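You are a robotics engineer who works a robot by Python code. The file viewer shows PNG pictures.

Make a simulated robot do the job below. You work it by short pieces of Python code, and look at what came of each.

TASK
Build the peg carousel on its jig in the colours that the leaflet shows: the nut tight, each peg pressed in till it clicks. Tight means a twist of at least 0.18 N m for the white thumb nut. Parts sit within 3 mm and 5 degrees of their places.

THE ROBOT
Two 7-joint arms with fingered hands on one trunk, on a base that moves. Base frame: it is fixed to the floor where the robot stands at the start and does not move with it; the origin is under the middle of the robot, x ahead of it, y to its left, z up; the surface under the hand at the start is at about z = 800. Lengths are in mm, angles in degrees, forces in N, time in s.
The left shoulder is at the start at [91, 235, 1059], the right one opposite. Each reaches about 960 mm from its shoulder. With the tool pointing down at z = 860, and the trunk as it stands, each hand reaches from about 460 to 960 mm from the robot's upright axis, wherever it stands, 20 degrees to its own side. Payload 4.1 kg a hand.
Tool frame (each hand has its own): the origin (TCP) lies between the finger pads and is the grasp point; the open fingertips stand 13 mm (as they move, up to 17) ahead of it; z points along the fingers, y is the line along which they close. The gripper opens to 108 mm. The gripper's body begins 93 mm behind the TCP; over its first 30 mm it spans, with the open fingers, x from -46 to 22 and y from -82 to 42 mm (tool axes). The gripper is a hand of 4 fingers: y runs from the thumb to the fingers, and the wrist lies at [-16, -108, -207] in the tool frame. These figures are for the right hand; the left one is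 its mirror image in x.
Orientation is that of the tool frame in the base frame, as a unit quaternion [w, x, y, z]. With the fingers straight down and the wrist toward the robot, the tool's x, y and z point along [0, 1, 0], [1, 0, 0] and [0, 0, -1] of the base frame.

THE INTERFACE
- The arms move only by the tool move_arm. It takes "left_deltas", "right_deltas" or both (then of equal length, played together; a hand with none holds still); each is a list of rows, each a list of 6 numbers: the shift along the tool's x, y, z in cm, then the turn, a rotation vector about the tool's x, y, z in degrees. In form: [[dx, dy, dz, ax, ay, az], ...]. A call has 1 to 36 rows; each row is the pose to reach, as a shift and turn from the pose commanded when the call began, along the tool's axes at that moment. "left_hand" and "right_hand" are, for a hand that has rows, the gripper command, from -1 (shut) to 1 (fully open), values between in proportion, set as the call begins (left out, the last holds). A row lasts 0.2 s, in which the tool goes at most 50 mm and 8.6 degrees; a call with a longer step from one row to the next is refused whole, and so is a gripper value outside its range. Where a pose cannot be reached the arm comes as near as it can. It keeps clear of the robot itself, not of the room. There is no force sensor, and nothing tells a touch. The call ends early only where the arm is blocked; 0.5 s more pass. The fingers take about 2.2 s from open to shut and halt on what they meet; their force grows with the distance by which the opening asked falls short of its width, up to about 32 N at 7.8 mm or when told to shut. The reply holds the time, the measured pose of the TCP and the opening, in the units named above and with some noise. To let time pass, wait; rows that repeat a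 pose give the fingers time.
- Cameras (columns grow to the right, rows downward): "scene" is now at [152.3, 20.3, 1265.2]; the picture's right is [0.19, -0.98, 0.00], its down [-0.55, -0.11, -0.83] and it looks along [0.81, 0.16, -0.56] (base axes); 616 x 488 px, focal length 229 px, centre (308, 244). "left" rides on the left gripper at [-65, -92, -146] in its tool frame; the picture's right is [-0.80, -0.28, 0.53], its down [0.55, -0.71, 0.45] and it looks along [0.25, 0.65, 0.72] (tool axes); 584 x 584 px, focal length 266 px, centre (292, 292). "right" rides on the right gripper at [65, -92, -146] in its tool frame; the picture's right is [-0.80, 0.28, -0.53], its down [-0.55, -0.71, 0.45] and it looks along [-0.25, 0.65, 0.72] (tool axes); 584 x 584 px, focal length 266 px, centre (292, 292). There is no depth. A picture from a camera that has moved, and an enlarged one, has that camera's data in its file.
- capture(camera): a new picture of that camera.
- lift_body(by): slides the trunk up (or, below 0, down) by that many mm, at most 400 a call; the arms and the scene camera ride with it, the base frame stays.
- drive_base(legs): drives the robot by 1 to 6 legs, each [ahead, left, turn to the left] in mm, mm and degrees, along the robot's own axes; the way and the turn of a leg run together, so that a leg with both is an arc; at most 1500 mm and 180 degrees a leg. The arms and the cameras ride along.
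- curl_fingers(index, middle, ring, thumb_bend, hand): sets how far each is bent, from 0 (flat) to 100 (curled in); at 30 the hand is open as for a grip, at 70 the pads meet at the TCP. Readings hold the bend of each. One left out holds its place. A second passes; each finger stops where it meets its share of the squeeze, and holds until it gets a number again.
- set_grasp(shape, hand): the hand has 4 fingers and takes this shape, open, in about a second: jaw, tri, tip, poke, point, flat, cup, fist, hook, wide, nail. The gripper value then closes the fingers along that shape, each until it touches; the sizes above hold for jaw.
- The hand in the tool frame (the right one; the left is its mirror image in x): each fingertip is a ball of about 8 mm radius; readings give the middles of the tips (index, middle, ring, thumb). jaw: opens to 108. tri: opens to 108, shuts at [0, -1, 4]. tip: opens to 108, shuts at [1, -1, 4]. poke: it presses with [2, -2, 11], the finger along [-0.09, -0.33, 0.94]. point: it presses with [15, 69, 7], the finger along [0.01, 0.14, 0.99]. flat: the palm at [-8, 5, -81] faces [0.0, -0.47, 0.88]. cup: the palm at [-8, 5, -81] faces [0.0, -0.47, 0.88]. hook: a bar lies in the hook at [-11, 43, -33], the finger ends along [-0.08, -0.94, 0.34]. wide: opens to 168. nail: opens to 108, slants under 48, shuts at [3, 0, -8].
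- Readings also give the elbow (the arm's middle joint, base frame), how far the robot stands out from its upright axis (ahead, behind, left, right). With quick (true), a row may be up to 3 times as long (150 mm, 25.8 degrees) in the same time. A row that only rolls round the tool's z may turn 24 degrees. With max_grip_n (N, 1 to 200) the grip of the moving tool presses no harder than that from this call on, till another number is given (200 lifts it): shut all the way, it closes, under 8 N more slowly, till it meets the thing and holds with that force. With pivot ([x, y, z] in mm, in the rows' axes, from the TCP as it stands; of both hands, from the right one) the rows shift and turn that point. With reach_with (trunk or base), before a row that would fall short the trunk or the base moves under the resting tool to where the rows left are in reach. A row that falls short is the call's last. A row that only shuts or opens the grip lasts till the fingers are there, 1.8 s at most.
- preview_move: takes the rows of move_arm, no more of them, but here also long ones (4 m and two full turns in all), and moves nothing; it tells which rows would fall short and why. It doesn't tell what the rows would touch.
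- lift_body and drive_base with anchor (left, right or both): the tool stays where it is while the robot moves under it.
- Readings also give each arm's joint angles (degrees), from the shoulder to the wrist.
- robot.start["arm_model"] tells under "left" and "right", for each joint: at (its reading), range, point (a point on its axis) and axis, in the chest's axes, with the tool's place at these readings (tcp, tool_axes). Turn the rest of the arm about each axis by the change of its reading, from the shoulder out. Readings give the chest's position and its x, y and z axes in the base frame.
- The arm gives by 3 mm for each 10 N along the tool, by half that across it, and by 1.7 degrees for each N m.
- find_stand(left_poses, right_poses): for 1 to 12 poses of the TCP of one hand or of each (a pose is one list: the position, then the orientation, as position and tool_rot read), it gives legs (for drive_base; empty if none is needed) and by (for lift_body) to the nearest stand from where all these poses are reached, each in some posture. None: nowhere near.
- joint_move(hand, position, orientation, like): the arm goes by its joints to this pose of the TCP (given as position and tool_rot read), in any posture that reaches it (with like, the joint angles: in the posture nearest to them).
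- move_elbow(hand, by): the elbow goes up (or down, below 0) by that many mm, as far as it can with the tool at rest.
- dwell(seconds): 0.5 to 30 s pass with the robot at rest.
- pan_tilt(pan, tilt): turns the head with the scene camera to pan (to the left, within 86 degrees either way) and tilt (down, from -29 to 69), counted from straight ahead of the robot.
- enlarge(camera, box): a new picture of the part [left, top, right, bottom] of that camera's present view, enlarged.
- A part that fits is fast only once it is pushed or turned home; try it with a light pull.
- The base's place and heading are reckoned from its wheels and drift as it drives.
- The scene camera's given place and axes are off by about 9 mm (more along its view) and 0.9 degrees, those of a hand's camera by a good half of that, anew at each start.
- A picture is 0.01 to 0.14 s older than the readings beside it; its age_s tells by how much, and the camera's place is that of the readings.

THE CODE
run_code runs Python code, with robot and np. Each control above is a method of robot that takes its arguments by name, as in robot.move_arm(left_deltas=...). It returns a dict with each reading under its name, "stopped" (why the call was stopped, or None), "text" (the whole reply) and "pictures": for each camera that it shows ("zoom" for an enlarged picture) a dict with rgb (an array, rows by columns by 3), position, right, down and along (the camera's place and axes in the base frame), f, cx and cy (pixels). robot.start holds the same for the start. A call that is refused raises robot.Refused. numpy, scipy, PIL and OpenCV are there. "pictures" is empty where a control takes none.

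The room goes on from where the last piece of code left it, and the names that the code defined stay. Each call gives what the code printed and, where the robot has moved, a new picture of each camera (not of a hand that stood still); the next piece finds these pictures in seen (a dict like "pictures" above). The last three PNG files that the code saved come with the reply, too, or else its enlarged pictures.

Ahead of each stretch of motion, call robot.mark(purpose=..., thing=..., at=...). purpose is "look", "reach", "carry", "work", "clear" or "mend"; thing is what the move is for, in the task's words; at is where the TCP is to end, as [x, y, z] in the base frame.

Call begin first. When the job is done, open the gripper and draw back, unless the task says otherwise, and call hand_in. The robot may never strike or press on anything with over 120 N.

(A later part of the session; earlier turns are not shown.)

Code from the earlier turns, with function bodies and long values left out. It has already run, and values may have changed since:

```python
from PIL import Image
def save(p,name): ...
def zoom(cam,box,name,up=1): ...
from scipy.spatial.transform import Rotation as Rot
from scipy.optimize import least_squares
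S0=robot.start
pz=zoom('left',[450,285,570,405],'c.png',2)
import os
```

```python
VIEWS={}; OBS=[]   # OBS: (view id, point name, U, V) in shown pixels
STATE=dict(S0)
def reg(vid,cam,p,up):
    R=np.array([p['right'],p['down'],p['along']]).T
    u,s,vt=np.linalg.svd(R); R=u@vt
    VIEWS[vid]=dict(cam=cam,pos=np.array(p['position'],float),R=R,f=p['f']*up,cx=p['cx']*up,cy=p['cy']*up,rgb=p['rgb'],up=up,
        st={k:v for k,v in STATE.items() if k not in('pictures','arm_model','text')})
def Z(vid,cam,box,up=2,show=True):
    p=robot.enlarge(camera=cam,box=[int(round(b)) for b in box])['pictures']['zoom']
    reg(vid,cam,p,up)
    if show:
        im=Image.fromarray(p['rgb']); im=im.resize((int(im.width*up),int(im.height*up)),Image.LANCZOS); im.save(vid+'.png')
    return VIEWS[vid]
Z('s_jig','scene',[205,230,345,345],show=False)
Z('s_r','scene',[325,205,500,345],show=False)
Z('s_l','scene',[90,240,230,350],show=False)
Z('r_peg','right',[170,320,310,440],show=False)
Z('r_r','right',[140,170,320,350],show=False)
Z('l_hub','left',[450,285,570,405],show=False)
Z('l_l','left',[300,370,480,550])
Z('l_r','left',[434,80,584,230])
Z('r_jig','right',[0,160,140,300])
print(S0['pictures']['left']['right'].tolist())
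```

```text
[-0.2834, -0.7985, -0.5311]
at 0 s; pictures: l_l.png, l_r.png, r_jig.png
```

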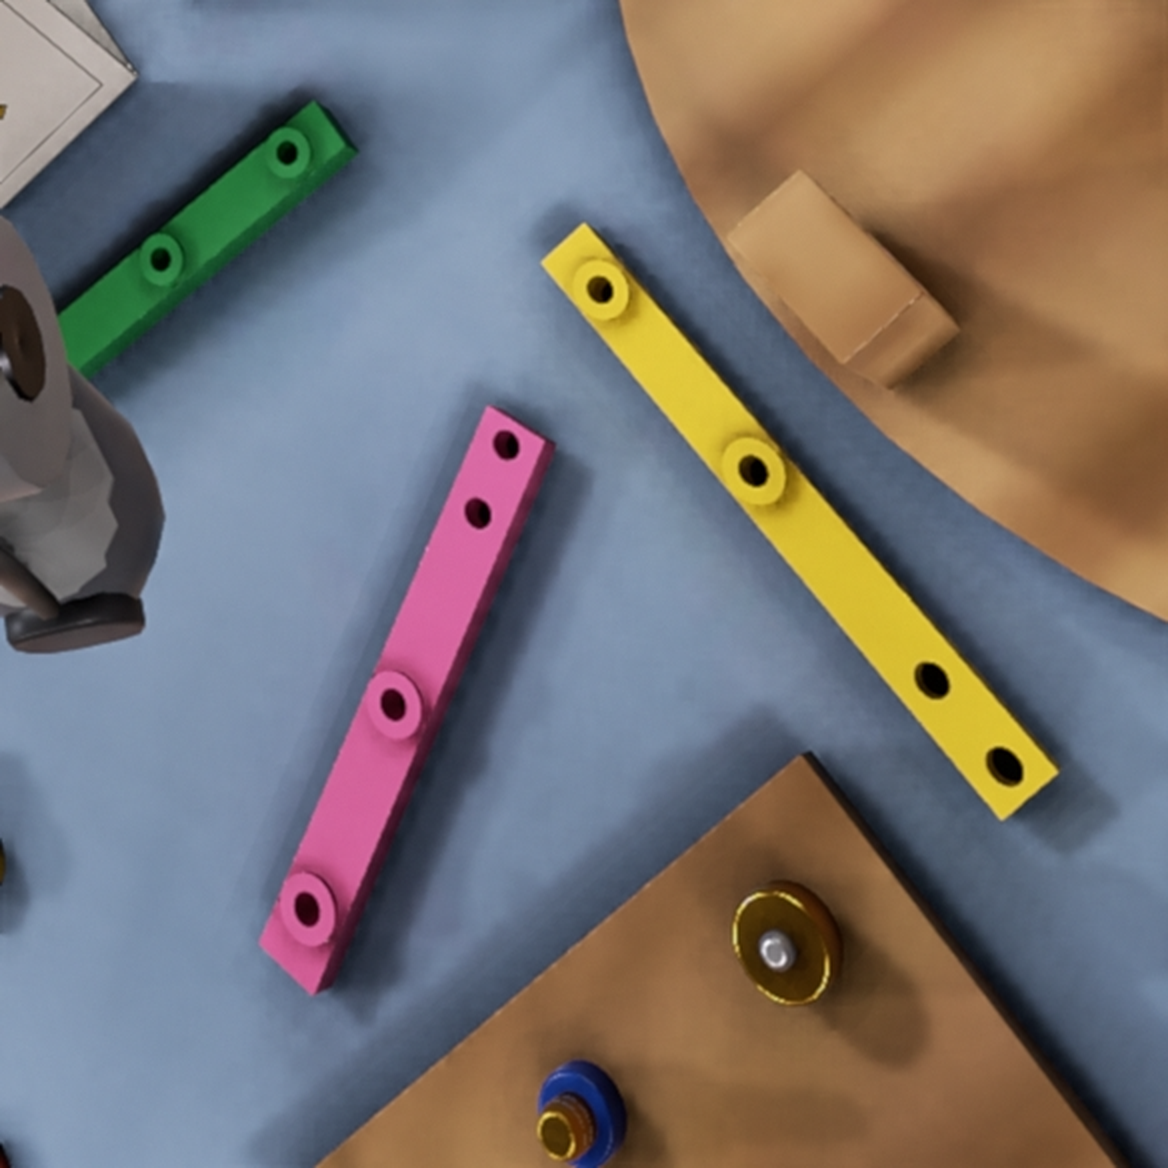

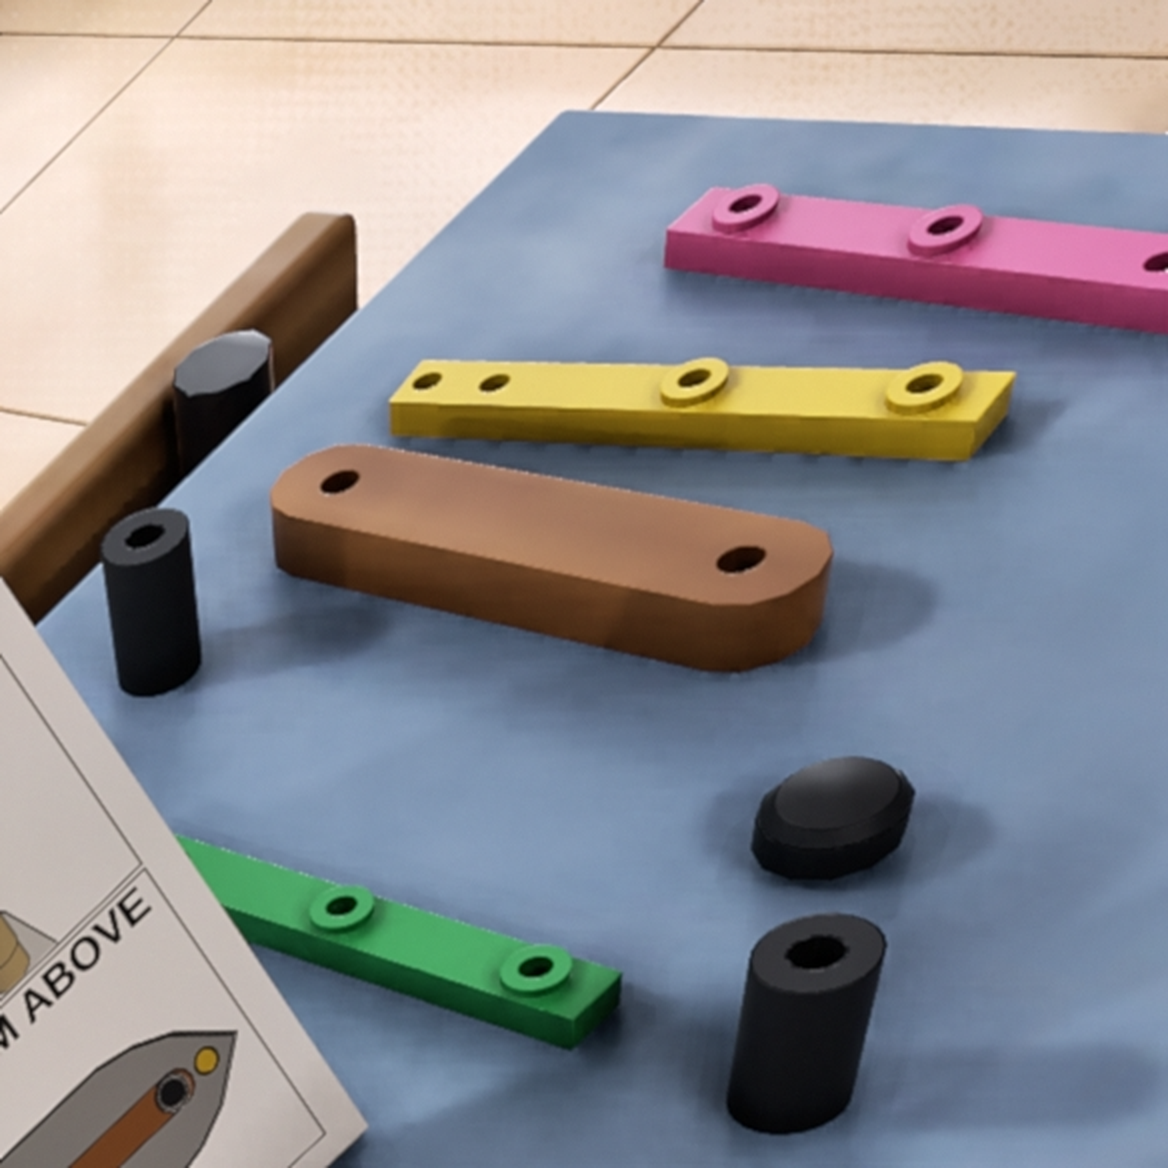

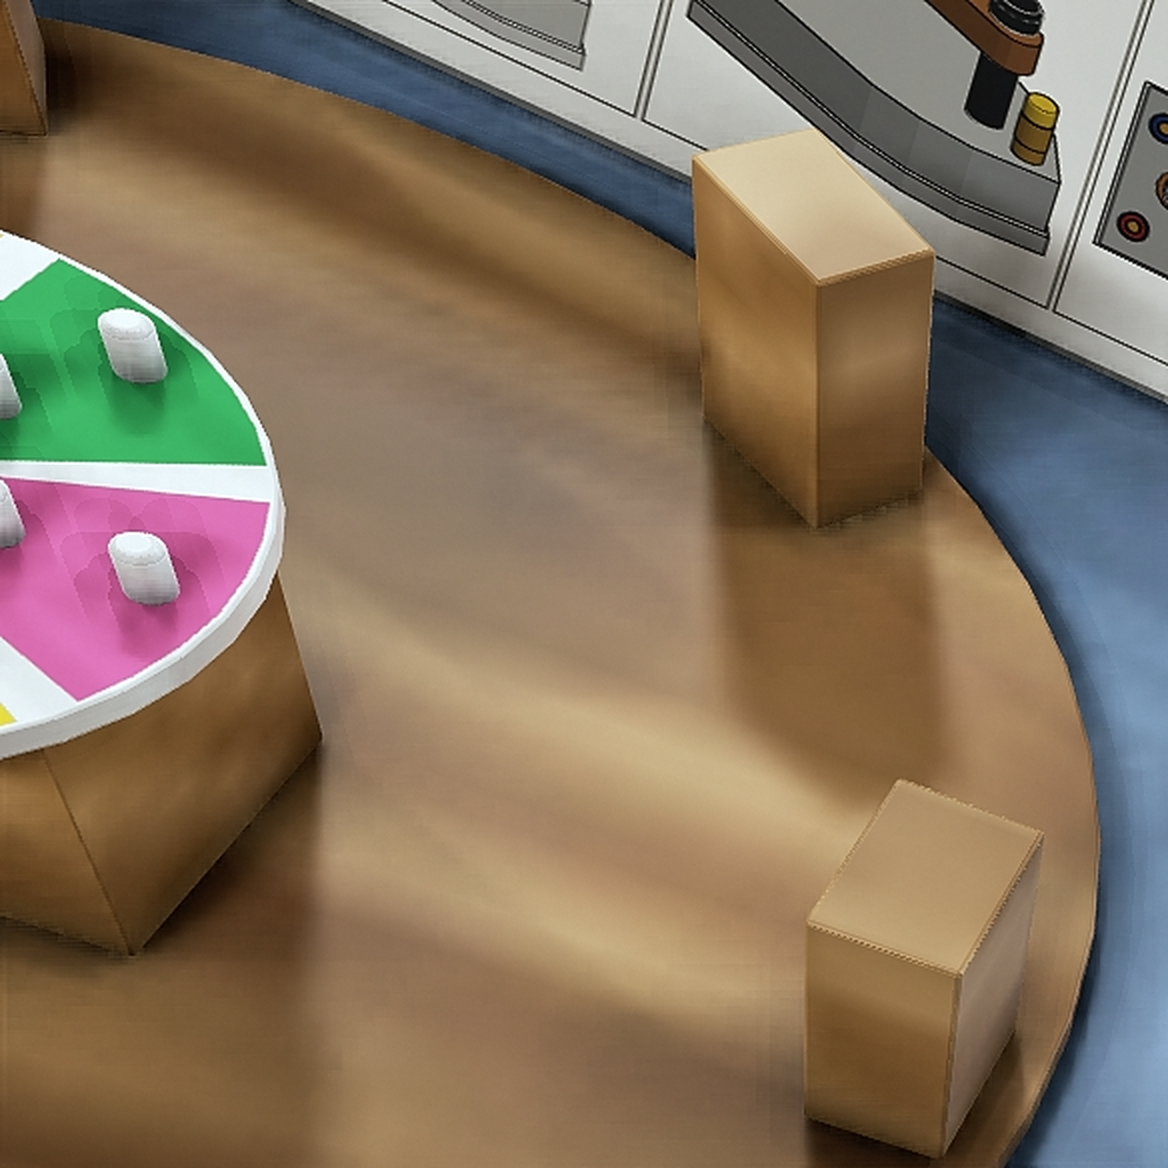

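```python
def add(v,**k):
    for n,(U,V) in k.items():
        OBS[:]=[o for o in OBS if not(o[0]==v and o[1]==n)]
        OBS.append((v,n,U,V))
add('s_jig',p1o=(533.5,224),p1i=(558,253),p0o=(663,218),p0i=(631,250),p5i=(665,290),p5o=(724,288),p4i=(623,335),p4o=(651,368),p3i=(545,337),p3o=(508,374),p2i=(513,297),p2o=(454,298),stud=(582,243),
    b0a=(769,91),b0b=(807,59),b0c=(877,78),b0d=(843,110),b5a=(1020,270),b5b=(1092,268),b5c=(1104,332),b5d=(1027,336),b2a=(93,308),b2b=(165,305),b2c=(147,372),b2d=(67,375))
add('l_hub',p0o=(421,239),p0i=(481,349),p5o=(800,289),p5i=(695,382),p4o=(982,579),p4i=(792,543),p3o=(724,800),p3i=(651,664),p2o=(330,705),p2i=(431,617),p1o=(202,433),p1i=(355,461),stud=(571,454))
add('r_jig',p0o=(126,320),p5o=(136,545),b0a=(694,157),b0b=(812,130),b0c=(934,254),b0d=(820,284),b5a=(902,781),b5b=(1043,834),b5c=(961,975),b5d=(808,921))
add('s_l',GLh1=(664,207),GLh2=(714,206),GLs1=(848,198),GLs2=(987,196),PLh1=(895,384),PLh2=(833.5,401),PLs1=(660,444),PLs2=(476.5,498.5),YLh1=(920,642),YLh2=(942,591.5),YLs1=(995,458.5),YLs2=(1044.5,345.5))
add('l_l',GLs1=(161,259),GLs2=(287,153),PLh1=(506,444.5),PLh2=(477.5,513),PLs1=(393.5,704.5),PLs2=(307,909),YLh1=(1005,766),YLh2=(932.5,680),YLs1=(753,470.5),YLs2=(600,289.5),b2a=(727,239),b2b=(800,171),b2c=(922,293),b2d=(844,362))
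add('s_r',GRh1=(107.5,165),GRh2=(114,182),GRs1=(129.5,226.5),GRs2=(148,282),YRh1=(385,117.5),YRh2=(398,133),YRs1=(438,172.5),YRs2=(483.5,220),PRs2=(524,140.5),PRs1=(554.5,187.5),PRh2=(585.5,242),PRh1=(598,262),
    disc=(336,484.5),nut=(656.5,374),w1=(510,452.5),w2=(269.5,597),k1=(176,296),k2=(215,65.5),hd1=(310.5,115.5),hd2=(361.5,218.5),gold=(101.5,122))
add('r_r',GRh1=(456,180),GRh2=(443.5,212),GRs1=(408.5,297.5),GRs2=(366,401.5),YRh1=(876,323),YRh2=(876,355),YRs1=(878.5,442),YRs2=(878.5,543),PRs2=(1011,455.5),PRs1=(995.5,540.5),PRh2=(975,637),PRh1=(968.5,673),
    disc=(401,847),nut=(914,868.5),w1=(653.5,907.5),w2=(148,1005),k1=(336,472),k2=(686.5,128),hd1=(778,270),hd2=(726,463.5),gold=(499.5,105))
add('l_r',GRs1=(342,906),GRs2=(536,967),YRh1=(427,381),YRh2=(494,383),YRs1=(694,379),YRs2=(924,385),PRs2=(746,205),PRs1=(945,226),k1=(817,952),k2=(145,536),hd1=(340,482),hd2=(741,559))
CAL={c:np.zeros(6) for c in('scene','left','right')}
def campose(v,cal=None):
    e=(cal or CAL)[v['cam']]
    return v['pos']+v['R']@e[:3], v['R']@Rot.from_rotvec(np.radians(e[3:6])).as_matrix()
def proj(v,P,cal=None):
    if isinstance(v,str): v=VIEWS[v]
    c,R=campose(v,cal); q=(np.asarray(P,float)-c)@R
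    return np.stack([v['cx']+v['f']*q[...,0]/q[...,2],v['cy']+v['f']*q[...,1]/q[...,2]],-1)
def ray(v,U,V,cal=None):
    if isinstance(v,str): v=VIEWS[v]
    c,R=campose(v,cal); d=R@np.array([(U-v['cx'])/v['f'],(V-v['cy'])/v['f'],1]); return c,d/np.linalg.norm(d)
def onz(v,U,V,z):
    c,d=ray(v,U,V); return c+d*(z-c[2])/d[2]
def tri(obs):
    A=np.zeros((3,3));b=np.zeros(3)
    for v,U,V in obs:
        c,d=ray(v,U,V); M=np.eye(3)-np.outer(d,d); A+=M;b+=M@c
    return np.linalg.solve(A,b)
names=sorted({o[1] for o in OBS}); names=[n for n in names if sum(o[1]==n for o in OBS)>=2]
P0={n:tri([(o[0],o[2],o[3]) for o in OBS if o[1]==n]) for n in names}
def res(x):
    cal={'scene':x[:6],'left':x[6:12],'right':x[12:18]}; P=dict(zip(names,x[18:].reshape(-1,3)))
    r=[]
    for v,n,U,V in OBS:
        if n in P: r+=list((proj(v,P[n],cal)-[U,V])/1.0)
    r+=list(x[:6]/[5,5,8,.55,.55,.55])+list(x[6:12]/[3,3,4,.3,.3,.3])+list(x[12:18]/[3,3,4,.3,.3,.3])
    for grp in ([n for n in names if n[0]=='p'],[n for n in names if n[2:3]=='h' and n[0] in 'GPY'],[n for n in names if n[2:3]=='s' and n[0] in'GPY'],[n for n in names if n[0]=='b']):
        zz=np.array([P[n][2] for n in grp]); r+=list((zz-zz.mean())/0.2)
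    return np.array(r)
sol=least_squares(res,np.r_[np.zeros(18),np.array([P0[n] for n in names]).ravel()])
x=sol.x; print(x[:18].reshape(3,6), np.sqrt(np.mean(sol.fun**2)),np.abs(sol.fun).max())
CAL={'scene':x[:6],'left':x[6:12],'right':x[12:18]}
PT=dict(zip(names,x[18:].reshape(-1,3)))
for n in names: print(n,PT[n],P0[n])
```

```text
[[-4.84 -9.89 -7.35 -0.71 -0.55  0.63]
 [ 1.49  2.77  1.88  0.09  0.11 -0.08]
 [ 1.88  1.07  3.12 -0.31 -0.19 -0.1 ]] 0.7257168559592616 5.341739203033853
GLs1 [627.94 520.08 820.95] [640.23 523.3  803.01]
GLs2 [637.84 471.1  820.95] [650.15 472.64 803.58]
GRh1 [921.47  60.54 817.85] [900.19  53.47 838.01]
GRh2 [904.06  55.82 817.86] [883.5   48.88 837.86]
GRs1 [856.53  43.82 820.98] [859.32  41.13 822.51]
GRs2 [808.14  31.4  820.97] [810.8   28.63 822.14]
PLh1 [548.79 448.98 817.8 ] [557.54 448.84 801.54]
PLh2 [537.9  463.5  817.86] [546.22 463.47 802.12]
PLs1 [508.46 502.5  820.96] [516.05 503.26 805.32]
PLs2 [478.46 542.44 820.93] [485.43 544.03 805.07]
PRh1 [ 868.79 -189.17  817.87] [ 859.1  -188.98  831.19]
PRh2 [ 886.54 -185.78  817.87] [ 875.6  -185.45  832.01]
PRs1 [ 934.26 -176.38  820.96] [ 938.07 -179.46  822.86]
PRs2 [ 982.92 -166.82  820.92] [ 986.93 -169.94  823.11]
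YLh1 [457.12 379.14 817.92] [462.46 375.79 805.09]
YLh2 [474.53 383.55 817.91] [480.33 380.48 804.68]
YLs1 [522.22 395.65 820.94] [529.54 393.45 806.42]
YLs2 [570.7  407.97 820.95] [579.75 406.59 805.59]
YRh1 [1002.57  -92.34  817.83] [1006.43  -95.37  820.08]
YRh2 [985.88 -98.92 817.82] [ 989.86 -101.97  819.79]
YRs1 [ 940.03 -116.85  820.93] [ 943.85 -119.87  822.62]
YRs2 [ 893.78 -135.49  820.93] [ 897.21 -138.53  822.79]
b0a [711.14 188.45 886.46] [700.45 178.28 898.35]
b0b [731.56 181.91 886.84] [715.34 168.47 904.  ]
b0c [723.43 152.29 886.71] [709.85 141.86 901.88]
b0d [703.02 158.85 886.48] [693.08 150.11 898.19]
b2a [556.12 366.39 886.6 ] [564.17 364.23 872.52]
b2b [561.79 345.15 886.54] [569.93 342.4  872.48]
b2c [532.17 336.66 886.36] [539.55 333.32 872.04]
b2d [526.6  358.19 886.54] [533.62 355.52 872.69]
b5a [625.9   85.05 886.53] [619.59  79.04 896.17]
b5b [631.05  63.73 886.61] [624.37  57.94 896.63]
b5c [601.26  56.32 886.57] [595.91  51.07 895.58]
b5d [596.05  78.16 886.4 ] [591.43  72.89 894.18]
disc [681.78 -55.96 814.27] [675.86 -58.71 825.51]
gold [969.74  68.44 817.61] [943.43  60.48 840.31]
hd1 [979.14 -48.67 827.67] [982.55 -51.47 829.96]
hd2 [873.8  -72.6  827.93] [876.99 -75.41 829.46]
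k1 [751.    17.95 854.46] [753.34  15.2  855.23]
k2 [979.57   7.33 854.47] [982.82   4.7  856.61]
nut [ 772.98 -198.24  822.65] [ 768.23 -198.84  832.09]
p0i [601.21 204.82 897.26] [608.83 198.53 886.44]
p0o [618.53 199.84 897.28] [620.24 196.68 897.09]
p1i [595.8  226.98 897.23] [603.59 221.14 885.78]
p1o [608.8  239.62 897.22] [617.22 234.17 885.22]
p2i [573.63 233.54 897.14] [580.81 227.76 885.27]
p2o [569.49 250.78 897.23] [576.66 245.44 885.37]
p3i [557.07 217.57 897.23] [563.48 211.32 886.4 ]
p3o [539.87 222.6  897.22] [545.77 216.42 886.39]
p4i [562.43 195.06 897.2 ] [568.72 188.42 886.72]
p4o [549.56 182.73 897.22] [555.36 175.76 887.34]
p5i [584.82 188.84 897.18] [591.75 182.15 886.56]
p5o [589.03 171.5  897.3 ] [590.52 168.25 896.93]
stud [578.94 211.35 916.52] [585.94 205.09 905.68]
w1 [ 703.41 -126.69  824.66] [ 698.68 -128.16  834.16]
w2 [600.73 -27.51 824.6 ] [596.52 -30.77 834.65]
at 0 s; pictures: none, as the robot has not moved
```

```python
for c in('scene','left','right'): reg(c+'0',c,S0['pictures'][c],1)
Z('s_leaf','scene',[190,140,350,268])
Z('s_pegs','scene',[380,262,490,345])
Z('r_leaf','right',[0,0,260,260])
print('table z from arm corners')
print(tri([('l_r',970,459),('r_r',843,591)]), tri([('l_r',566,112),('r_r',1098,389)]),tri([('s_r',546,90),('r_r',1098,389)]))
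for uv in [(0,368),(250,356),(500,343),(402,218),(0,236)]: print(uv,onz('scene0',*uv,808))
```

```text
table z from arm corners
[ 877.52 -134.89  805.82] [1077.84 -194.23  805.48] [1084.66 -195.59  801.47]
(0, 368) [262.79 700.22 808.  ]
(250, 356) [383.59 203.35 808.  ]
(500, 343) [ 513.98 -323.36  808.  ]
(402, 218) [1070.86 -190.41  808.  ]
(0, 236) [ 654.52 1362.34  808.  ]
at 0 s; pictures: s_leaf.png, s_pegs.png, r_leaf.png
```

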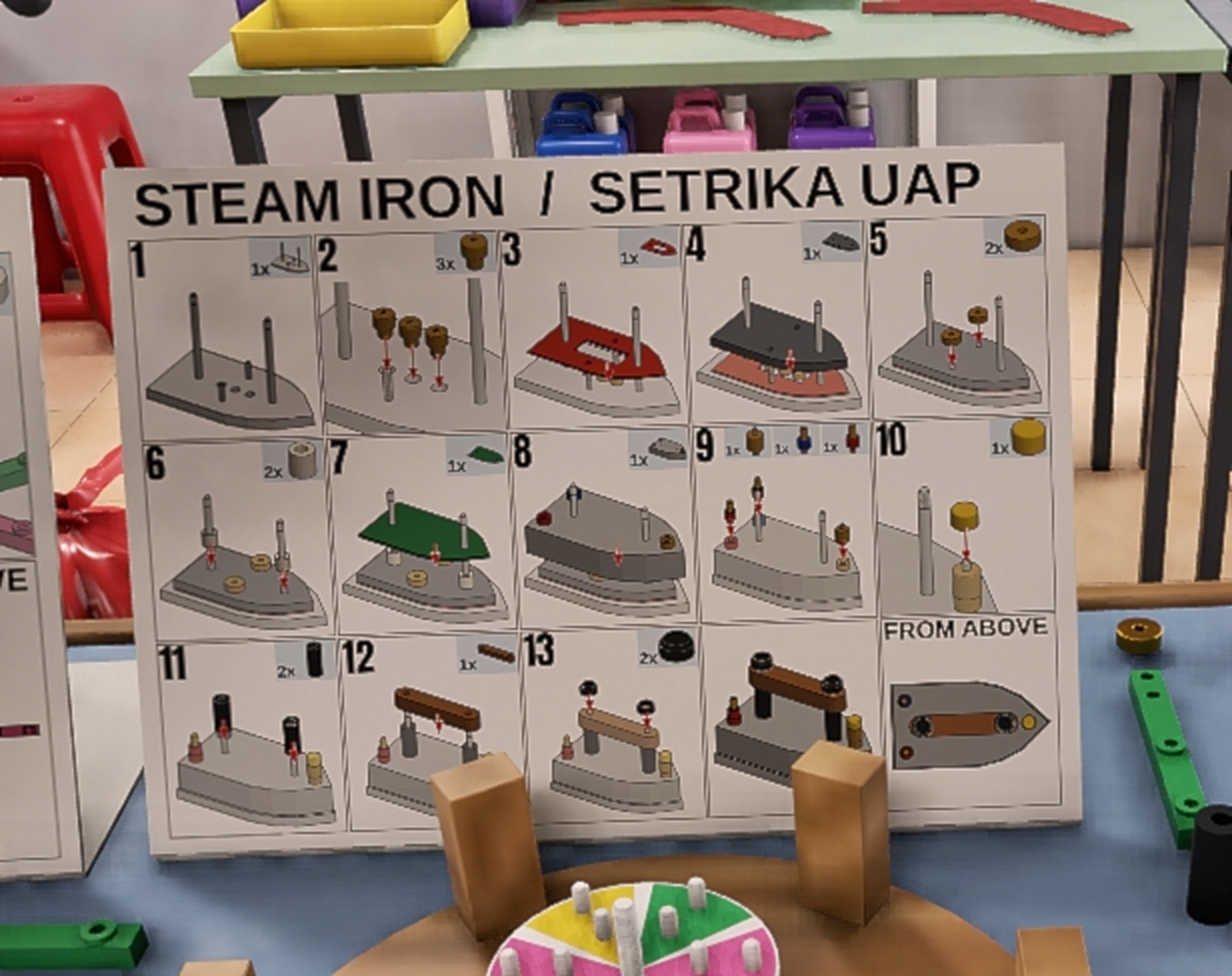

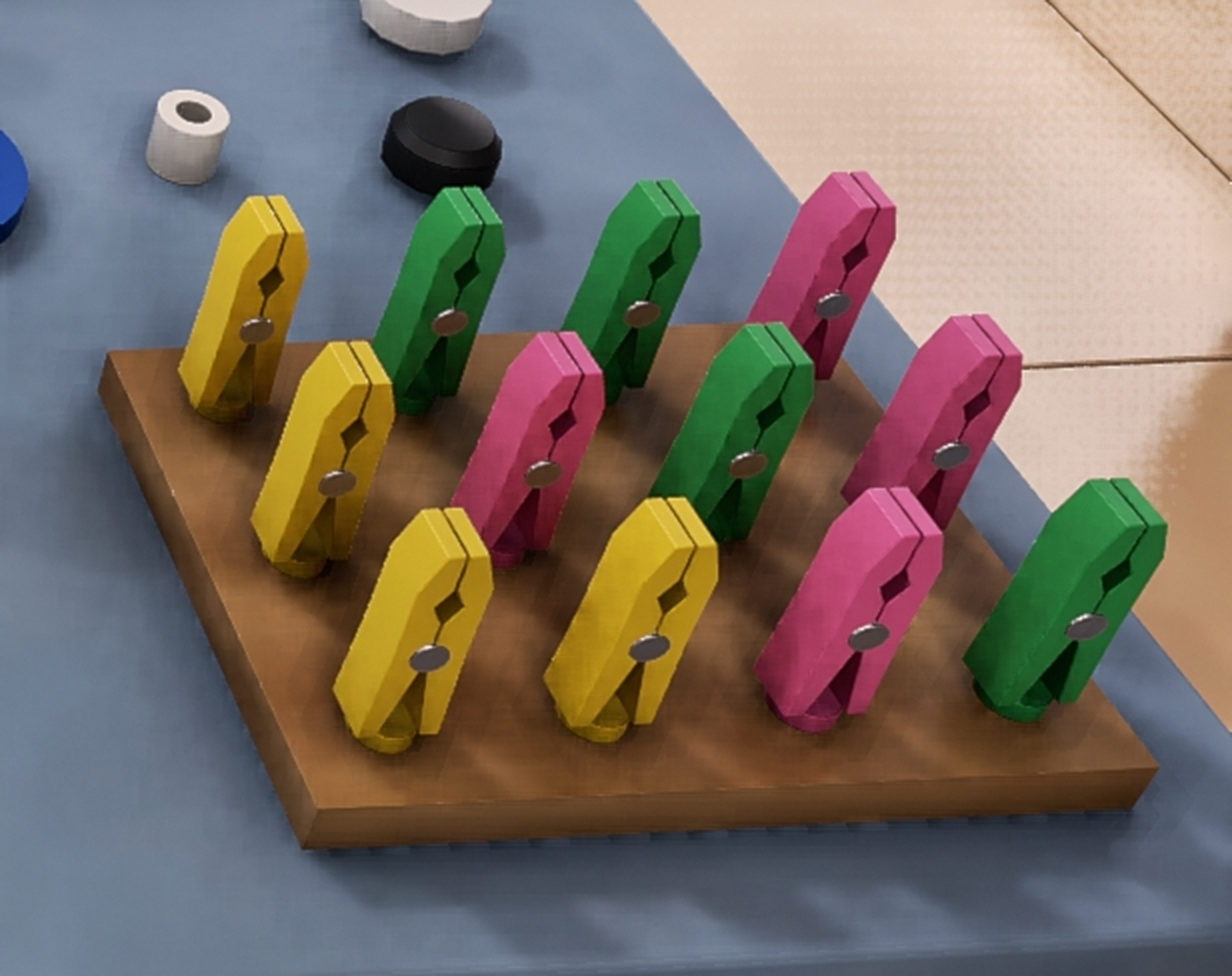

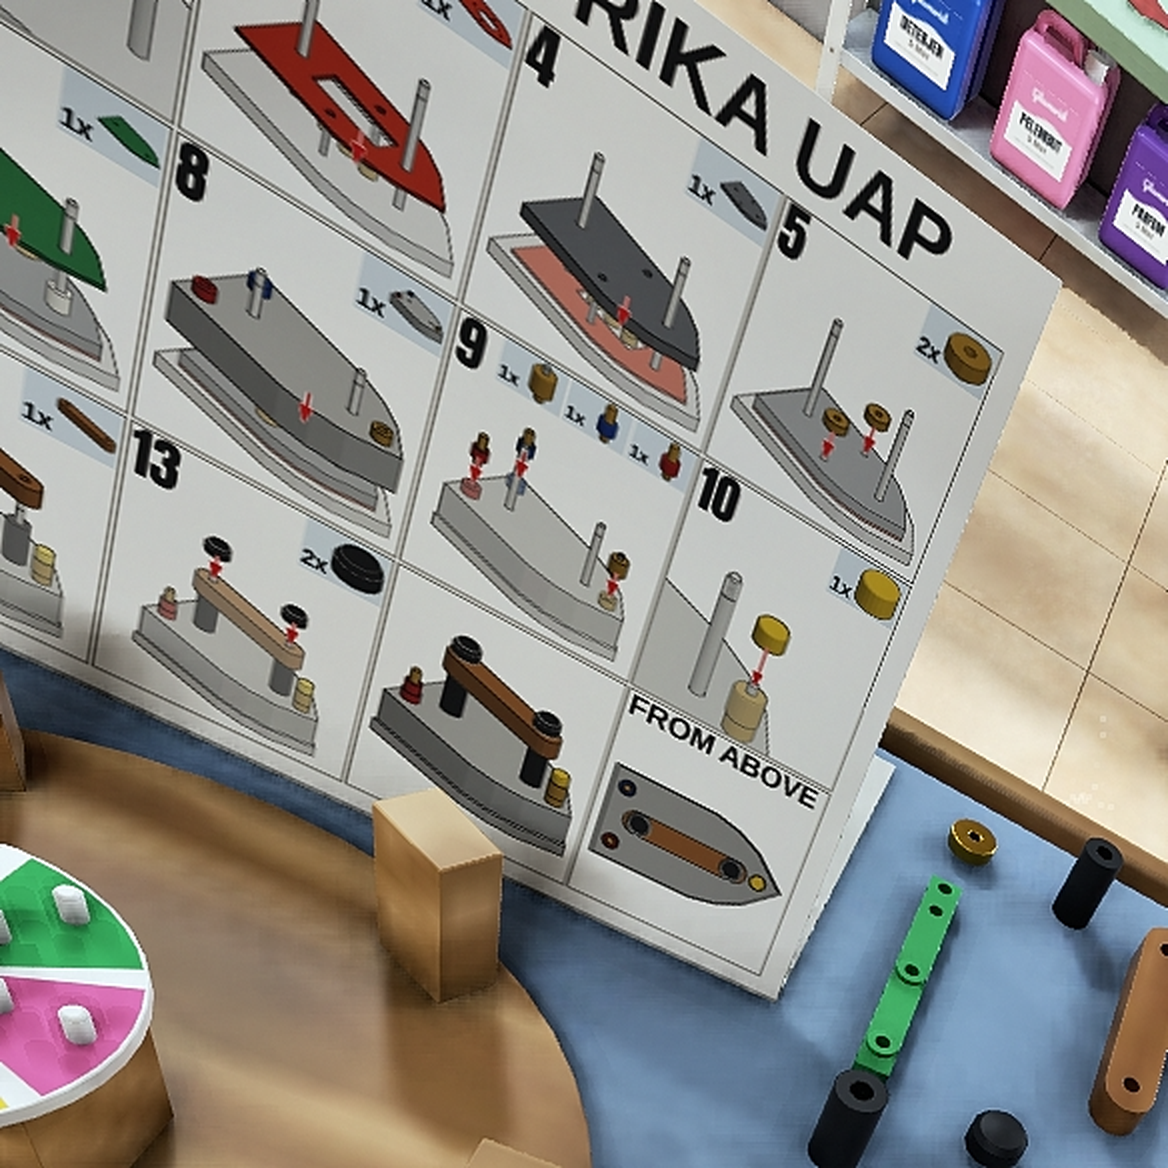

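```python
TH=np.radians(13.7); eu=np.array([np.cos(TH),np.sin(TH),0]); ev=np.array([-np.sin(TH),np.cos(TH),0])
def uvz(P): return np.array([P@eu,P@ev,P[2]])
for nm,o in dict(iron_br=[('s_leaf',1082,822),('r_leaf',778,998)],iron_tr=[('s_leaf',1064,143),('r_leaf',1062,285)],iron_bl=[('s_leaf',152,857),('left0',327,368)],
   peg_br=[('s_l',970,133),('l_l',136,72)],peg_tl=[('scene0',58.5,175),('left0',56,443)],
   y00=[('s_pegs',268,203),('r_peg',466,268)],p03=[('s_pegs',853,180),('r_peg',1051,453)],y20=[('s_pegs',445,518),('r_peg',343,755)],p22=[('s_pegs',893,497),('r_peg',807,862)],
   tray_fl=[('s_pegs',108,352),('r_peg',291,253)],tray_nl=[('s_pegs',318,809),('r_peg',97,903)]).items():
    P=tri(o); print(nm,P,uvz(P))
for n in ('GRs1','GRs2','GRh1','k1','k2','YRs1','PRs1','hd1','hd2','GLs1','PLs1','YLs1','stud','disc','nut'): print(n,uvz(PT[n]))
v=VIEWS['r_r']
print('disc dia',np.linalg.norm(onz(v,301,845,814.2)-onz(v,499,850,814.2)),np.linalg.norm(onz(v,395,758,814.2)-onz(v,405,940,814.2)))
print('nut dia',np.linalg.norm(onz(v,873,866,822.6)-onz(v,955,872,822.6)))
v=VIEWS['l_l']
c=[onz(v,*q,817.85) for q in [(541,263),(585,223),(1058,772),(1002,821)]]
print('arm',np.linalg.norm(c[0]-c[1]),np.linalg.norm(c[1]-c[2]),np.linalg.norm(c[2]-c[3]),np.linalg.norm((c[2]+c[3])/2-PT['YLh1']))
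print('hole',np.linalg.norm(onz(v,986,766,817.85)-onz(v,1023.5,766,817.85)), np.linalg.norm(onz(v,738,470,820.9)-onz(v,768,470,820.9)))
v=VIEWS['l_hub']
print('pin',np.linalg.norm(onz(v,618,680,892)-onz(v,682,680,892)),'stud',np.linalg.norm(onz(v,531,465,914)-onz(v,611,465,914)))
```

```text
iron_br [807.51  80.3  805.25] [ 803.55 -113.23  805.25]
iron_tr [ 946.51  115.04 1070.64] [ 946.83 -112.4  1070.64]
iron_bl [704.19 488.7  807.51] [799.9  308.02 807.51]
peg_br [685.9  511.47 808.15] [787.52 334.47 808.15]
peg_tl [ 764.69 1051.36 1030.32] [ 991.94  840.34 1030.32]
y00 [ 602.34 -120.23  884.03] [ 556.73 -259.47  884.03]
p03 [ 631.62 -245.97  885.45] [ 555.39 -388.56  885.45]
y20 [ 518.78 -141.1   883.04] [ 470.6  -259.95  883.04]
p22 [ 537.25 -224.47  885.79] [ 468.8  -345.33  885.79]
tray_fl [615.32 -98.21 820.37] [ 574.55 -241.15  820.37]
tray_nl [ 494.71 -127.54  821.67] [ 450.43 -241.08  821.67]
GRs1 [ 842.54 -160.28  820.98]
GRs2 [ 792.59 -160.89  820.97]
GRh1 [ 909.59 -159.42  817.85]
k1 [ 733.89 -160.43  854.46]
k2 [ 953.44 -224.88  854.47]
YRs1 [ 885.61 -336.17  820.93]
PRs1 [ 865.91 -392.63  820.96]
hd1 [ 939.76 -279.18  827.67]
hd2 [ 831.75 -277.48  827.93]
GLs1 [733.25 356.56 820.95]
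PLs1 [613.   367.78 820.96]
YLs1 [601.07 260.71 820.94]
stud [612.52  68.23 916.52]
disc [ 649.13 -215.84  814.27]
nut [ 704.04 -375.67  822.65]
disc dia 56.3586439208976 57.72701378126565
nut dia 32.71308023997578
arm 15.944177301662974 137.74622296038137 15.84802059231709 6.028396207932913
hole 7.2324707944472 6.755690253017671
pin 6.5379882548270265 stud 8.147229988188696
at 0 s; pictures: none, as the robot has not moved
```

```python
AM=S0['arm_model']
def rodr(a,t):
    K=np.array([[0,-a[2],a[1]],[a[2],0,-a[0]],[-a[1],a[0],0]]); return np.eye(3)+np.sin(t)*K+(1-np.cos(t))*K@K
MD={}
for h in AM:
    m=AM[h]; ax=np.array(m['axis']); ax/=np.linalg.norm(ax,axis=1)[:,None]
    R0=np.array(m['tool_axes']).T; u,s,vt=np.linalg.svd(R0)
    MD[h]=dict(q0=np.array(m['at']),rng=np.array(m['range']),pt=np.array(m['point']),ax=ax,tcp=np.array(m['tcp']),R0=u@vt)
def fk(h,q):
    m=MD[h]; R=np.eye(3); t=np.zeros(3); ps=[];axs=[]
    for i in range(7):
        ps.append(R@m['pt'][i]+t); axs.append(R@m['ax'][i])
        Ri=rodr(m['ax'][i],np.radians(q[i]-m['q0'][i])); t=t+R@(m['pt'][i]-Ri@m['pt'][i]); R=R@Ri
    return R@m['tcp']+t,R@m['R0'],np.array(ps),np.array(axs)
def Rpsi(psi,lean=0):
    a=np.radians(psi); y=np.array([np.cos(a),np.sin(a),0]); z=np.array([0,0,-1.]); R=np.array([np.cross(y,z),y,z]).T
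    return R@Rot.from_euler('x',lean,degrees=True).as_matrix()
def ik(h,P,R,q,it=60):
    m=MD[h]; q=np.array(q,float); mid=m['rng'].mean(1); half=(m['rng'][:,1]-m['rng'][:,0])/2
    for k in range(it):
        p,Rr,ps,axs=fk(h,q)
        e=np.r_[(P-p)/300,Rot.from_matrix(R@Rr.T).as_rotvec()]
        J=np.r_[np.cross(axs,p-ps).T/300,axs.T]
        Ji=J.T@np.linalg.inv(J@J.T+1e-3*np.eye(6))
        g=-((q-mid)/half)**5*0.15*(k<it-12)
        dq=Ji@e+(np.eye(7)-Ji@J)@g
        dq*=min(1,0.35/max(1e-9,np.abs(dq).max()))
        q=np.clip(q+np.degrees(dq),m['rng'][:,0]+1,m['rng'][:,1]-1)
    p,Rr,ps,axs=fk(h,q)
    err=np.linalg.norm(P-p)+np.degrees(np.linalg.norm(Rot.from_matrix(R@Rr.T).as_rotvec()))*3
    marg=np.minimum(q-m['rng'][:,0],m['rng'][:,1]-q).min()
    return q,err,marg,ps
def tochest(st,P,R):
    x,y,hd,z=st; Rb=Rot.from_euler('z',hd,degrees=True).as_matrix()
    return Rb.T@(np.asarray(P,float)-[x,y,z]),Rb.T@R
HUB=np.array([579.2,211.2,886.5]); ANG=[-16.3+60*i for i in range(6)]
def dirv(a): return np.array([np.cos(np.radians(a)),np.sin(np.radians(a)),0])
def hubp(i,r,z): return np.r_[(HUB+r*dirv(ANG[i]))[:2],z]
def gp(n,d=55,z=815):
    a=PT[n+'s2']-PT[n+'s1']; a[2]=0; a/=np.linalg.norm(a); return np.r_[(PT[n+'s1']+a*(d-67))[:2],z]
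TL=[('YL',gp('YL'),-75.8),('p1',hubp(1,78,900),-46.3),('PL',gp('PL'),37),('p2',hubp(2,78,900),13.7),('GL',gp('GL'),11.4),('p0',hubp(0,78,900),73.7),('p3',hubp(3,78,900),-106.3)]
TR=[('GR',gp('GR'),104.4),('p3',hubp(3,78,900),73.7),('YR',gp('YR'),111.6),('p4',hubp(4,78,900),133.7),('PR',gp('PR'),101.1),('p5',hubp(5,78,900),13.7),
    ('disc',[682,-56,815],40),('nut',[773,-198,815],60),('hubA',[579,211,915],150),('hubB',[579,211,915],-30),('peg',[520,-141,870],13.7),('peg',[632,-246,870],13.7),('peg',[548,-266,870],13.7),
    ('o0',hubp(0,140,945),73.7),('o1',hubp(1,140,945),-46.3),('o1',hubp(1,140,945),133.7),('o2',hubp(2,140,945),13.7),('o3',hubp(3,140,945),73.7),('o4',hubp(4,140,945),-46.3),('o4',hubp(4,140,945),133.7),('o5',hubp(5,140,945),13.7)]
def report(st,h,T,v=True):
    out=[]
    for n,P,psi in T:
        Pc,Rc=tochest(st,P,Rpsi(psi)); q,err,mg,ps=ik(h,Pc,Rc,MD[h]['q0'])
        out.append((n,err,mg))
        if v: print(h,n,psi,'err %.1f marg %.0f'%(err,mg),q.round(0),'elbow',ps[3].round(0))
    return out
for st in [(4,4,0,1043),(4,4,0,1200)]:
    print(st); report(st,'left',TL); report(st,'right',TR)
```

```text
(4, 4, 0, 1043)
left YL -75.8 err 0.0 marg 29 [ 21.  77. -11. 115. 109. -75. -43.] elbow [172. 604. -64.]
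left p1 -46.3 err 0.0 marg 30 [ 53.  68. -36. 114.  84. -69.   8.] elbow [304. 548. -32.]
left PL 37 err 0.0 marg 12 [ 14.  92. -27. 132.  45. -77.  92.] elbow [127. 618.  10.]
left p2 13.7 err 0.0 marg 5 [ 66.  80. -61. 139.  56. -85.  90.] elbow [274. 568.  45.]
left GL 11.4 err 0.0 marg 36 [ 25.  80. -26. 108.  56. -64.  46.] elbow [180. 603. -50.]
left p0 73.7 err 0.0 marg 22 [ 111.   46. -108.  106.   91.  -93.  149.] elbow [416. 346. 188.]
left p3 -106.3 err 0.0 marg 26 [ 55.  70. -33. 118. 121. -83. -46.] elbow [299. 553. -16.]
right GR 104.4 err 633.6 marg 1 [  92.  -14.  -96.    3.  -49.   90. -171.] elbow [400. -17. -34.]
right p3 73.7 err 0.0 marg 1 [  95.   20.  -74.   83.  -89.   54. -171.] elbow [ 469. -211.   65.]
right YR 111.6 err 784.4 marg 1 [  92.  -11.  -88.    3.  -60.   95. -171.] elbow [410. -30. -27.]
right p4 133.7 err 310.0 marg 1 [  81.    3.  -39.   49.  -88.  100. -171.] elbow [ 453. -137.  -49.]
right PR 101.1 err 718.2 marg 1 [  91.   -3.  -84.    3.  -61.   94. -171.] elbow [435. -74. -14.]
right p5 13.7 err 0.0 marg 49 [ 108.   27.  -88.   87. -105.   66. -104.] elbow [ 450. -227.  151.]
right disc 40 err 0.0 marg 7 [  83.   49.  -82.   84.  -94.   45. -165.] elbow [ 426. -415.   39.]
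right nut 60 err 237.6 marg 1 [  68.   38.  -40.   40.  -88.   72. -171.] elbow [ 432. -384.  -62.]
right hubA 150 err 486.8 marg 1 [ 102.  -17.  -93.    3.  -34.  102. -171.] elbow [382.  14.  14.]
right hubB -30 err 0.0 marg 27 [121.   4. -97.  60. -88.  87. -73.] elbow [401. -63. 172.]
right peg 13.7 err 0.0 marg 18 [  85.   69.  -73.  126. -114.   69. -112.] elbow [ 349. -507.   90.]
right peg 13.7 err 0.0 marg 30 [  78.   75.  -72.  103. -104.   56. -142.] elbow [ 312. -542.   71.]
right peg 13.7 err 0.0 marg 25 [  69.   85.  -63.  119. -106.   58. -137.] elbow [ 250. -579.   70.]
right o0 73.7 err 183.3 marg 1 [  93.    9.  -50.   28.  -87.   72. -171.] elbow [ 462. -147.   37.]
right o1 -46.3 err 204.3 marg 1 [ 117.  -21.    2.    3. -163.  100.  -96.] elbow [338.  44. 122.]
right o1 133.7 err 576.4 marg 1 [ 117.   -9. -146.   25.   51.   91. -171.] elbow [396. -16. 102.]
right o2 13.7 err 0.0 marg 20 [ 120.   -3.  -84.   50.  -95.   71. -111.] elbow [385. -23. 150.]
right o3 73.7 err 0.0 marg 12 [ 102.   19.  -72.   89.  -89.   56. -160.] elbow [ 460. -192.  109.]
right o4 -46.3 err 0.0 marg 25 [ 131.   16. -101.   88.  -74.   90.  -46.] elbow [ 376. -120.  257.]
right o4 133.7 err 253.8 marg 1 [  75.    7.  -32.   71.  -88.  106. -171.] elbow [ 456. -178.  -75.]
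right o5 13.7 err 0.0 marg 47 [ 107.   36.  -85.   90. -102.   68. -111.] elbow [ 440. -290.  166.]
(4, 4, 0, 1200)
left YL -75.8 err 0.0 marg 36 [ 14.  66. -19. 108.  95. -68. -52.] elbow [ 163.  579. -150.]
left p1 -46.3 err 0.0 marg 33 [ 37.  59. -38. 111.  69. -62.   3.] elbow [ 280.  533. -134.]
left PL 37 err 0.0 marg 24 [  5.  71. -31. 120.  22. -74.  87.] elbow [ 116.  593. -138.]
left p2 13.7 err 0.0 marg 11 [ 38.  67. -57. 133.  30. -84.  87.] elbow [ 261.  558. -103.]
left GL 11.4 err 0.0 marg 46 [ 16.  65. -28.  98.  40. -55.  44.] elbow [ 175.  573. -156.]
left p0 73.7 err 0.0 marg 17 [ 86.  42. -98. 103.  71. -98. 154.] elbow [448. 365.  32.]
left p3 -106.3 err 0.0 marg 27 [ 40.  63. -39. 117. 105. -76. -54.] elbow [ 280.  546. -104.]
right GR 104.4 err 542.1 marg 1 [  80.   -3. -136.    3.   -1.   73. -171.] elbow [ 429. -114. -109.]
right p3 73.7 err 0.0 marg 4 [  91.   16.  -92.   80.  -93.   35. -168.] elbow [ 469. -191.   19.]
right YR 111.6 err 815.6 marg 1 [  77.  -13. -110.    3.  -47.   88. -171.] elbow [ 393.  -51. -126.]
right p4 133.7 err 360.5 marg 1 [  72.    0.  -50.   40.  -88.   88. -171.] elbow [ 434. -133. -112.]
right PR 101.1 err 744.9 marg 1 [  77.   -5. -106.    3.  -46.   87. -171.] elbow [ 418.  -93. -116.]
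right p5 13.7 err 0.0 marg 42 [  97.   19.  -95.   85. -120.   60.  -94.] elbow [ 469. -204.   61.]
right disc 40 err 0.0 marg 10 [  79.   41.  -98.   76.  -97.   26. -162.] elbow [ 442. -379.  -13.]
right nut 60 err 335.6 marg 1 [  66.   25.  -45.    9.  -78.   63. -171.] elbow [ 444. -308. -108.]
right hubA 150 err 537.3 marg 1 [  88.  -22. -114.    3.  -21.   97. -171.] elbow [366.  11. -80.]
right hubB -30 err 0.0 marg 19 [ 106.   -4. -100.   58. -101.   82.  -65.] elbow [422. -48.  65.]
right peg 13.7 err 0.0 marg 21 [  67.   61.  -77.  123. -138.   66. -106.] elbow [ 363. -500.  -20.]
right peg 13.7 err 0.0 marg 41 [  70.   68.  -83.  100. -121.   42. -131.] elbow [ 337. -527.   14.]
right peg 13.7 err 0.0 marg 28 [  58.   77.  -72.  116. -128.   48. -126.] elbow [ 275. -571.    1.]
right o0 73.7 err 205.8 marg 1 [  81.    6.  -54.   28.  -88.   61. -171.] elbow [ 456. -149.  -50.]
right o1 -46.3 err 191.3 marg 1 [  92.  -22.  -11.   23. -163.  100.  -85.] elbow [381.  12. -10.]
right o1 133.7 err 687.0 marg 1 [ 108.  -14. -145.   24.   61.   93. -171.] elbow [399.  -8.  37.]
right o2 13.7 err 0.0 marg 13 [ 107.  -10.  -92.   51. -106.   63. -102.] elbow [398.  -9.  61.]
right o3 73.7 err 0.0 marg 21 [ 101.   15.  -93.   89.  -97.   35. -151.] elbow [ 462. -166.   79.]
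right o4 -46.3 err 0.0 marg 29 [ 116.    6. -105.   87.  -87.   85.  -34.] elbow [422. -88. 148.]
right o4 133.7 err 295.7 marg 1 [  65.   10.  -47.   69.  -89.   92. -171.] elbow [ 438. -209. -139.]
right o5 13.7 err 0.0 marg 46 [  97.   30.  -92.   92. -118.   61. -100.] elbow [ 465. -273.   82.]
at 0 s; pictures: none, as the robot has not moved
```

```python
SEED={'left':[40,65,-35,110,70,-70,20],'rightA':[95,40,-80,100,-100,60,-110],'rightB':[40,65,-35,110,70,-70,20]}
def report2(st,h,T,seed,v=True):
    out=[]
    for n,P,psi in T:
        Pc,Rc=tochest(st,P,Rpsi(psi)); q,err,mg,ps=ik(h,Pc,Rc,seed)
        out.append((n,err,mg))
        if v: print(h,n,psi,'err %.1f marg %.0f'%(err,mg),q.round(0),'elbow',ps[3].round(0))
    return out
for seed in ([40,65,-35,110,70,-70,20],):
    p,R,ps,_=fk('right',seed); print(p,R.T); p,R,ps,_=fk('left',seed); print(p,R.T)
def stand(u,v,hd,z): P=u*eu+v*ev; return (P[0],P[1],hd,z)
for st in [stand(150,-60,13.7,1200)]:
    print(st); report2(st,'left',TL,SEED['left']); report2(st,'right',TR,SEED['rightB']); report2(st,'right',TR,SEED['rightA'])
```

```text
[ 633.23 -328.75 -256.44] [[-0.44  0.89  0.06]
 [ 0.89  0.45 -0.12]
 [-0.13  0.   -0.99]]
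[ 633.32  327.43 -255.87] [[ 0.44  0.89 -0.06]
 [ 0.89 -0.45 -0.12]
 [-0.13 -0.   -0.99]]
(np.float64(159.94265676358404), np.float64(-22.767225290015965), 13.7, 1200)
left YL -75.8 err 0.0 marg 22 [ 17.  74. -33. 122.  98. -60. -54.] elbow [ 163.  596. -104.]
left p1 -46.3 err 0.0 marg 15 [ 38.  60. -46. 129.  65. -61.   9.] elbow [ 278.  536. -131.]
left PL 37 err 0.0 marg 13 [  0.  70. -33. 131.  16. -73.  83.] elbow [  93.  594. -143.]
left p2 13.7 err 49.0 marg 1 [ 32.  60. -57. 143.  21. -93.  82.] elbow [ 249.  540. -158.]
left GL 11.4 err 0.0 marg 32 [ 15.  68. -35. 112.  37. -53.  46.] elbow [ 164.  582. -143.]
left p0 73.7 err 0.0 marg 3 [  92.   35. -102.  124.   73.  -99.  169.] elbow [462. 313.  56.]
left p3 -106.3 err 0.0 marg 9 [ 43.  65. -49. 135. 103. -71. -49.] elbow [285. 547. -91.]
right GR 104.4 err 0.0 marg 46 [ 58.  31. -50.  69.  92. -69. -55.] elbow [ 415. -359. -144.]
right p3 73.7 err 0.0 marg 18 [ 64.  18. -81. 126.  33. -76.  60.] elbow [ 434. -262. -148.]
right YR 111.6 err 4.8 marg 14 [  70.   25.  -37.   16.   91.  -89. -101.] elbow [ 454. -299.  -78.]
right p4 133.7 err 0.0 marg 21 [ 63.  30. -67. 123.  84. -65. -22.] elbow [ 429. -337. -127.]
right PR 101.1 err 0.0 marg 36 [ 53.  45. -41.  58. 100. -79. -76.] elbow [ 375. -448. -125.]
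right p5 13.7 err 0.0 marg 13 [  77.   26.  -93.  131.   37. -100.  123.] elbow [ 460. -289.  -57.]
right disc 40 err 0.0 marg 12 [ 26.  51. -56. 132.  21. -70.  51.] elbow [ 238. -510. -217.]
right nut 60 err 0.0 marg 27 [ 22.  67. -38. 117.  65. -49.  -1.] elbow [ 195. -575. -141.]
right hubA 150 err 0.0 marg 42 [ 72.  21. -65. 100. 103. -73. -50.] elbow [ 456. -265.  -88.]
right hubB -30 err 0.0 marg 4 [ 109.    5. -102.  110.   85.  -90.  168.] elbow [436. -93. 106.]
right peg 13.7 err 122.0 marg 1 [ -17.   -2.  -30.  143.  -23. -106.    7.] elbow [ -19. -207. -373.]
right peg 13.7 err 68.2 marg 1 [ -1.  80. -38. 143.  15. -68.  75.] elbow [  89. -613.  -88.]
right peg 13.7 err 164.0 marg 1 [-20.  94. -39. 143.  -6. -60.  92.] elbow [  46. -624.    8.]
right o0 73.7 err 0.0 marg 32 [ 64.  34. -63. 112.  57. -66.  28.] elbow [ 429. -361. -108.]
right o1 -46.3 err 0.0 marg 15 [106.  -8. -98.  65.  92. -98. 150.] elbow [409. -26.  58.]
right o1 133.7 err 0.0 marg 32 [ 79.   9. -59.  68. 101. -75. -51.] elbow [ 459. -172.  -58.]
right o2 13.7 err 0.0 marg 22 [ 99.  -1. -91.  99.  58. -90. 125.] elbow [436. -71.  35.]
right o3 73.7 err 0.0 marg 13 [ 78.  14. -85. 131.  37. -79.  76.] elbow [ 460. -205.  -72.]
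right o4 -46.3 err 0.2 marg 1 [ 163.  -11. -114.  125.  135.  -40.  171.] elbow [181.  61. 271.]
right o4 133.7 err 0.0 marg 8 [ 64.  35. -65. 136.  84. -67. -11.] elbow [ 427. -366. -107.]
right o5 13.7 err 0.0 marg 2 [ 83.  38. -94. 142.  41. -97. 124.] elbow [ 453. -351.    6.]
right GR 104.4 err 413.4 marg 1 [  70.   15.  -78.    3.  -46.   75. -171.] elbow [ 449. -231. -114.]
right p3 73.7 err 0.0 marg 33 [  97.   20.  -93.  111. -127.   48. -111.] elbow [ 468. -204.   66.]
right YR 111.6 err 644.5 marg 1 [  80.   29. -146.   25.   43.   94. -171.] elbow [ 456. -320.  -50.]
right p4 133.7 err 204.0 marg 1 [  60.   24.  -60.   96.  -90.   72. -171.] elbow [ 426. -304. -153.]
right PR 101.1 err 473.1 marg 1 [  70.   37. -120.   23.   -3.   77. -171.] elbow [ 428. -380.  -87.]
right p5 13.7 err 0.0 marg 30 [ 105.   21. -103.  114. -122.   74.  -55.] elbow [ 459. -202.  117.]
right disc 40 err 0.0 marg 22 [  62.   63.  -81.  121. -142.   52. -117.] elbow [ 344. -516.  -40.]
right nut 60 err 143.7 marg 1 [  30.   69.  -45.   93.  -89.   43. -171.] elbow [ 222. -577. -109.]
right hubA 150 err 309.4 marg 1 [  65.    7.  -51.   66.  -89.   90. -171.] elbow [ 433. -193. -146.]
right hubB -30 err 0.0 marg 25 [ 114.    2. -105.   86.  -89.   84.  -34.] elbow [421. -68. 124.]
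right peg 13.7 err 161.6 marg 1 [  88.   53. -117.  143. -155.   92.  -47.] elbow [ 413. -435.   60.]
right peg 13.7 err 0.0 marg 4 [  44.   93.  -67.  140. -144.   56. -100.] elbow [ 174. -609.   40.]
right peg 13.7 err 126.0 marg 1 [  28.  101.  -58.  143. -154.   58.  -92.] elbow [ 121. -615.   67.]
right o0 73.7 err 0.0 marg 4 [  88.   40.  -89.   91.  -93.   38. -168.] elbow [ 453. -349.   44.]
right o1 -46.3 err 0.0 marg 13 [ 107.  -10. -103.   38.  -87.   96.  -55.] elbow [399.  -9.  55.]
right o1 133.7 err 387.5 marg 1 [  88.   -9.  -80.    4.  -47.   83. -171.] elbow [418. -47. -40.]
right o2 13.7 err 0.0 marg 19 [ 115.   -4.  -96.   77. -104.   73.  -70.] elbow [401. -31. 120.]
right o3 73.7 err 0.0 marg 30 [ 105.   14.  -90.  114. -123.   53. -102.] elbow [ 454. -154.  110.]
right o4 -46.3 err 0.0 marg 27 [ 121.    4. -104.  107.  -76.   84.   -5.] elbow [403. -68. 173.]
right o4 133.7 err 160.7 marg 1 [  61.   29.  -58.  112.  -89.   73. -171.] elbow [ 425. -336. -137.]
right o5 13.7 err 0.0 marg 20 [ 105.   34. -100.  124. -122.   76.  -60.] elbow [ 449. -284.  143.]
at 0 s; pictures: none, as the robot has not moved
```

```python
import time
print([uvz(onz('right0',75,522,z)) for z in (250,350,450,800)],[uvz(onz('right0',0,496,z)) for z in (250,350,450,800)])
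TA=[('GR',gp('GR',67),104.4),('p3',hubp(3,90,900),73.7),('YR',gp('YR',70),111.6),('p4',hubp(4,90,900),133.7),('PR',gp('PR',60),101.1),('p5',hubp(5,85,900),13.7),('nut',[773,-198,815],80)]
TP=[('hubA',[579,211,915],150),('hubB',[579,211,915],0),('peg',[520,-141,870],13.7),('peg',[632,-246,870],13.7),('peg',[548,-266,870],13.7),('pegup',[520,-141,980],13.7),
    ('o0',hubp(0,140,945),73.7),('o1',hubp(1,140,945),133.7),('o2',hubp(2,140,945),13.7),('o3',hubp(3,140,945),73.7),('o4',hubp(4,140,945),133.7),('o5',hubp(5,140,945),13.7)]
t=time.time()
def score(st,T,h='right'):
    o=report2(st,h,T,SEED['rightB'],False); b=min(o,key=lambda a:(a[2] if a[1]<1 else -a[1])); return b[0],round(b[2] if b[1]<1 else -b[1])
for u0,v0,hd in [(120,-60,13.7),(120,-60,0),(120,-150,13.7),(130,0,0),(130,0,13.7),(130,50,13.7),(130,50,0)]:
    print(u0,v0,hd,[(z,score(stand(u0,v0,hd,z),TA)) for z in(1100,1200)],[(z,score(stand(u0,v0,hd,z),TP)) for z in(1300,1400)],round(time.time()-t))
```

```text
[array([ 253.79, -173.23,  250.  ]), array([ 267.66, -171.4 ,  350.  ]), array([ 281.52, -169.57,  450.  ]), array([ 330.04, -163.17,  800.  ])] [array([296.75,  -2.74, 250.  ]), array([306.4 , -17.62, 350.  ]), array([316.05, -32.5 , 450.  ]), array([349.84, -84.58, 800.  ])]
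120 -60 13.7 [(1100, ('p5', 10)), (1200, ('YR', -21))] [(1300, ('pegup', -107)), (1400, ('o1', -12))] 1
120 -60 0 [(1100, ('YR', -53)), (1200, ('YR', -71))] [(1300, ('pegup', -74)), (1400, ('o1', -115))] 1
120 -150 13.7 [(1100, ('p5', 22)), (1200, ('YR', -9))] [(1300, ('o1', -35)), (1400, ('o2', -94))] 2
130 0 0 [(1100, ('YR', -54)), (1200, ('YR', -70))] [(1300, ('pegup', -113)), (1400, ('o1', -44))] 2
130 0 13.7 [(1100, ('YR', -5)), (1200, ('YR', -27))] [(1300, ('pegup', -193)), (1400, ('pegup', -23))] 3
130 50 13.7 [(1100, ('p5', -30)), (1200, ('YR', -44))] [(1300, ('pegup', -186)), (1400, ('pegup', -5))] 3
130 50 0 [(1100, ('YR', -68)), (1200, ('YR', -84))] [(1300, ('pegup', -114)), (1400, ('o1', -16))] 4
at 0 s; pictures: none, as the robot has not moved
```

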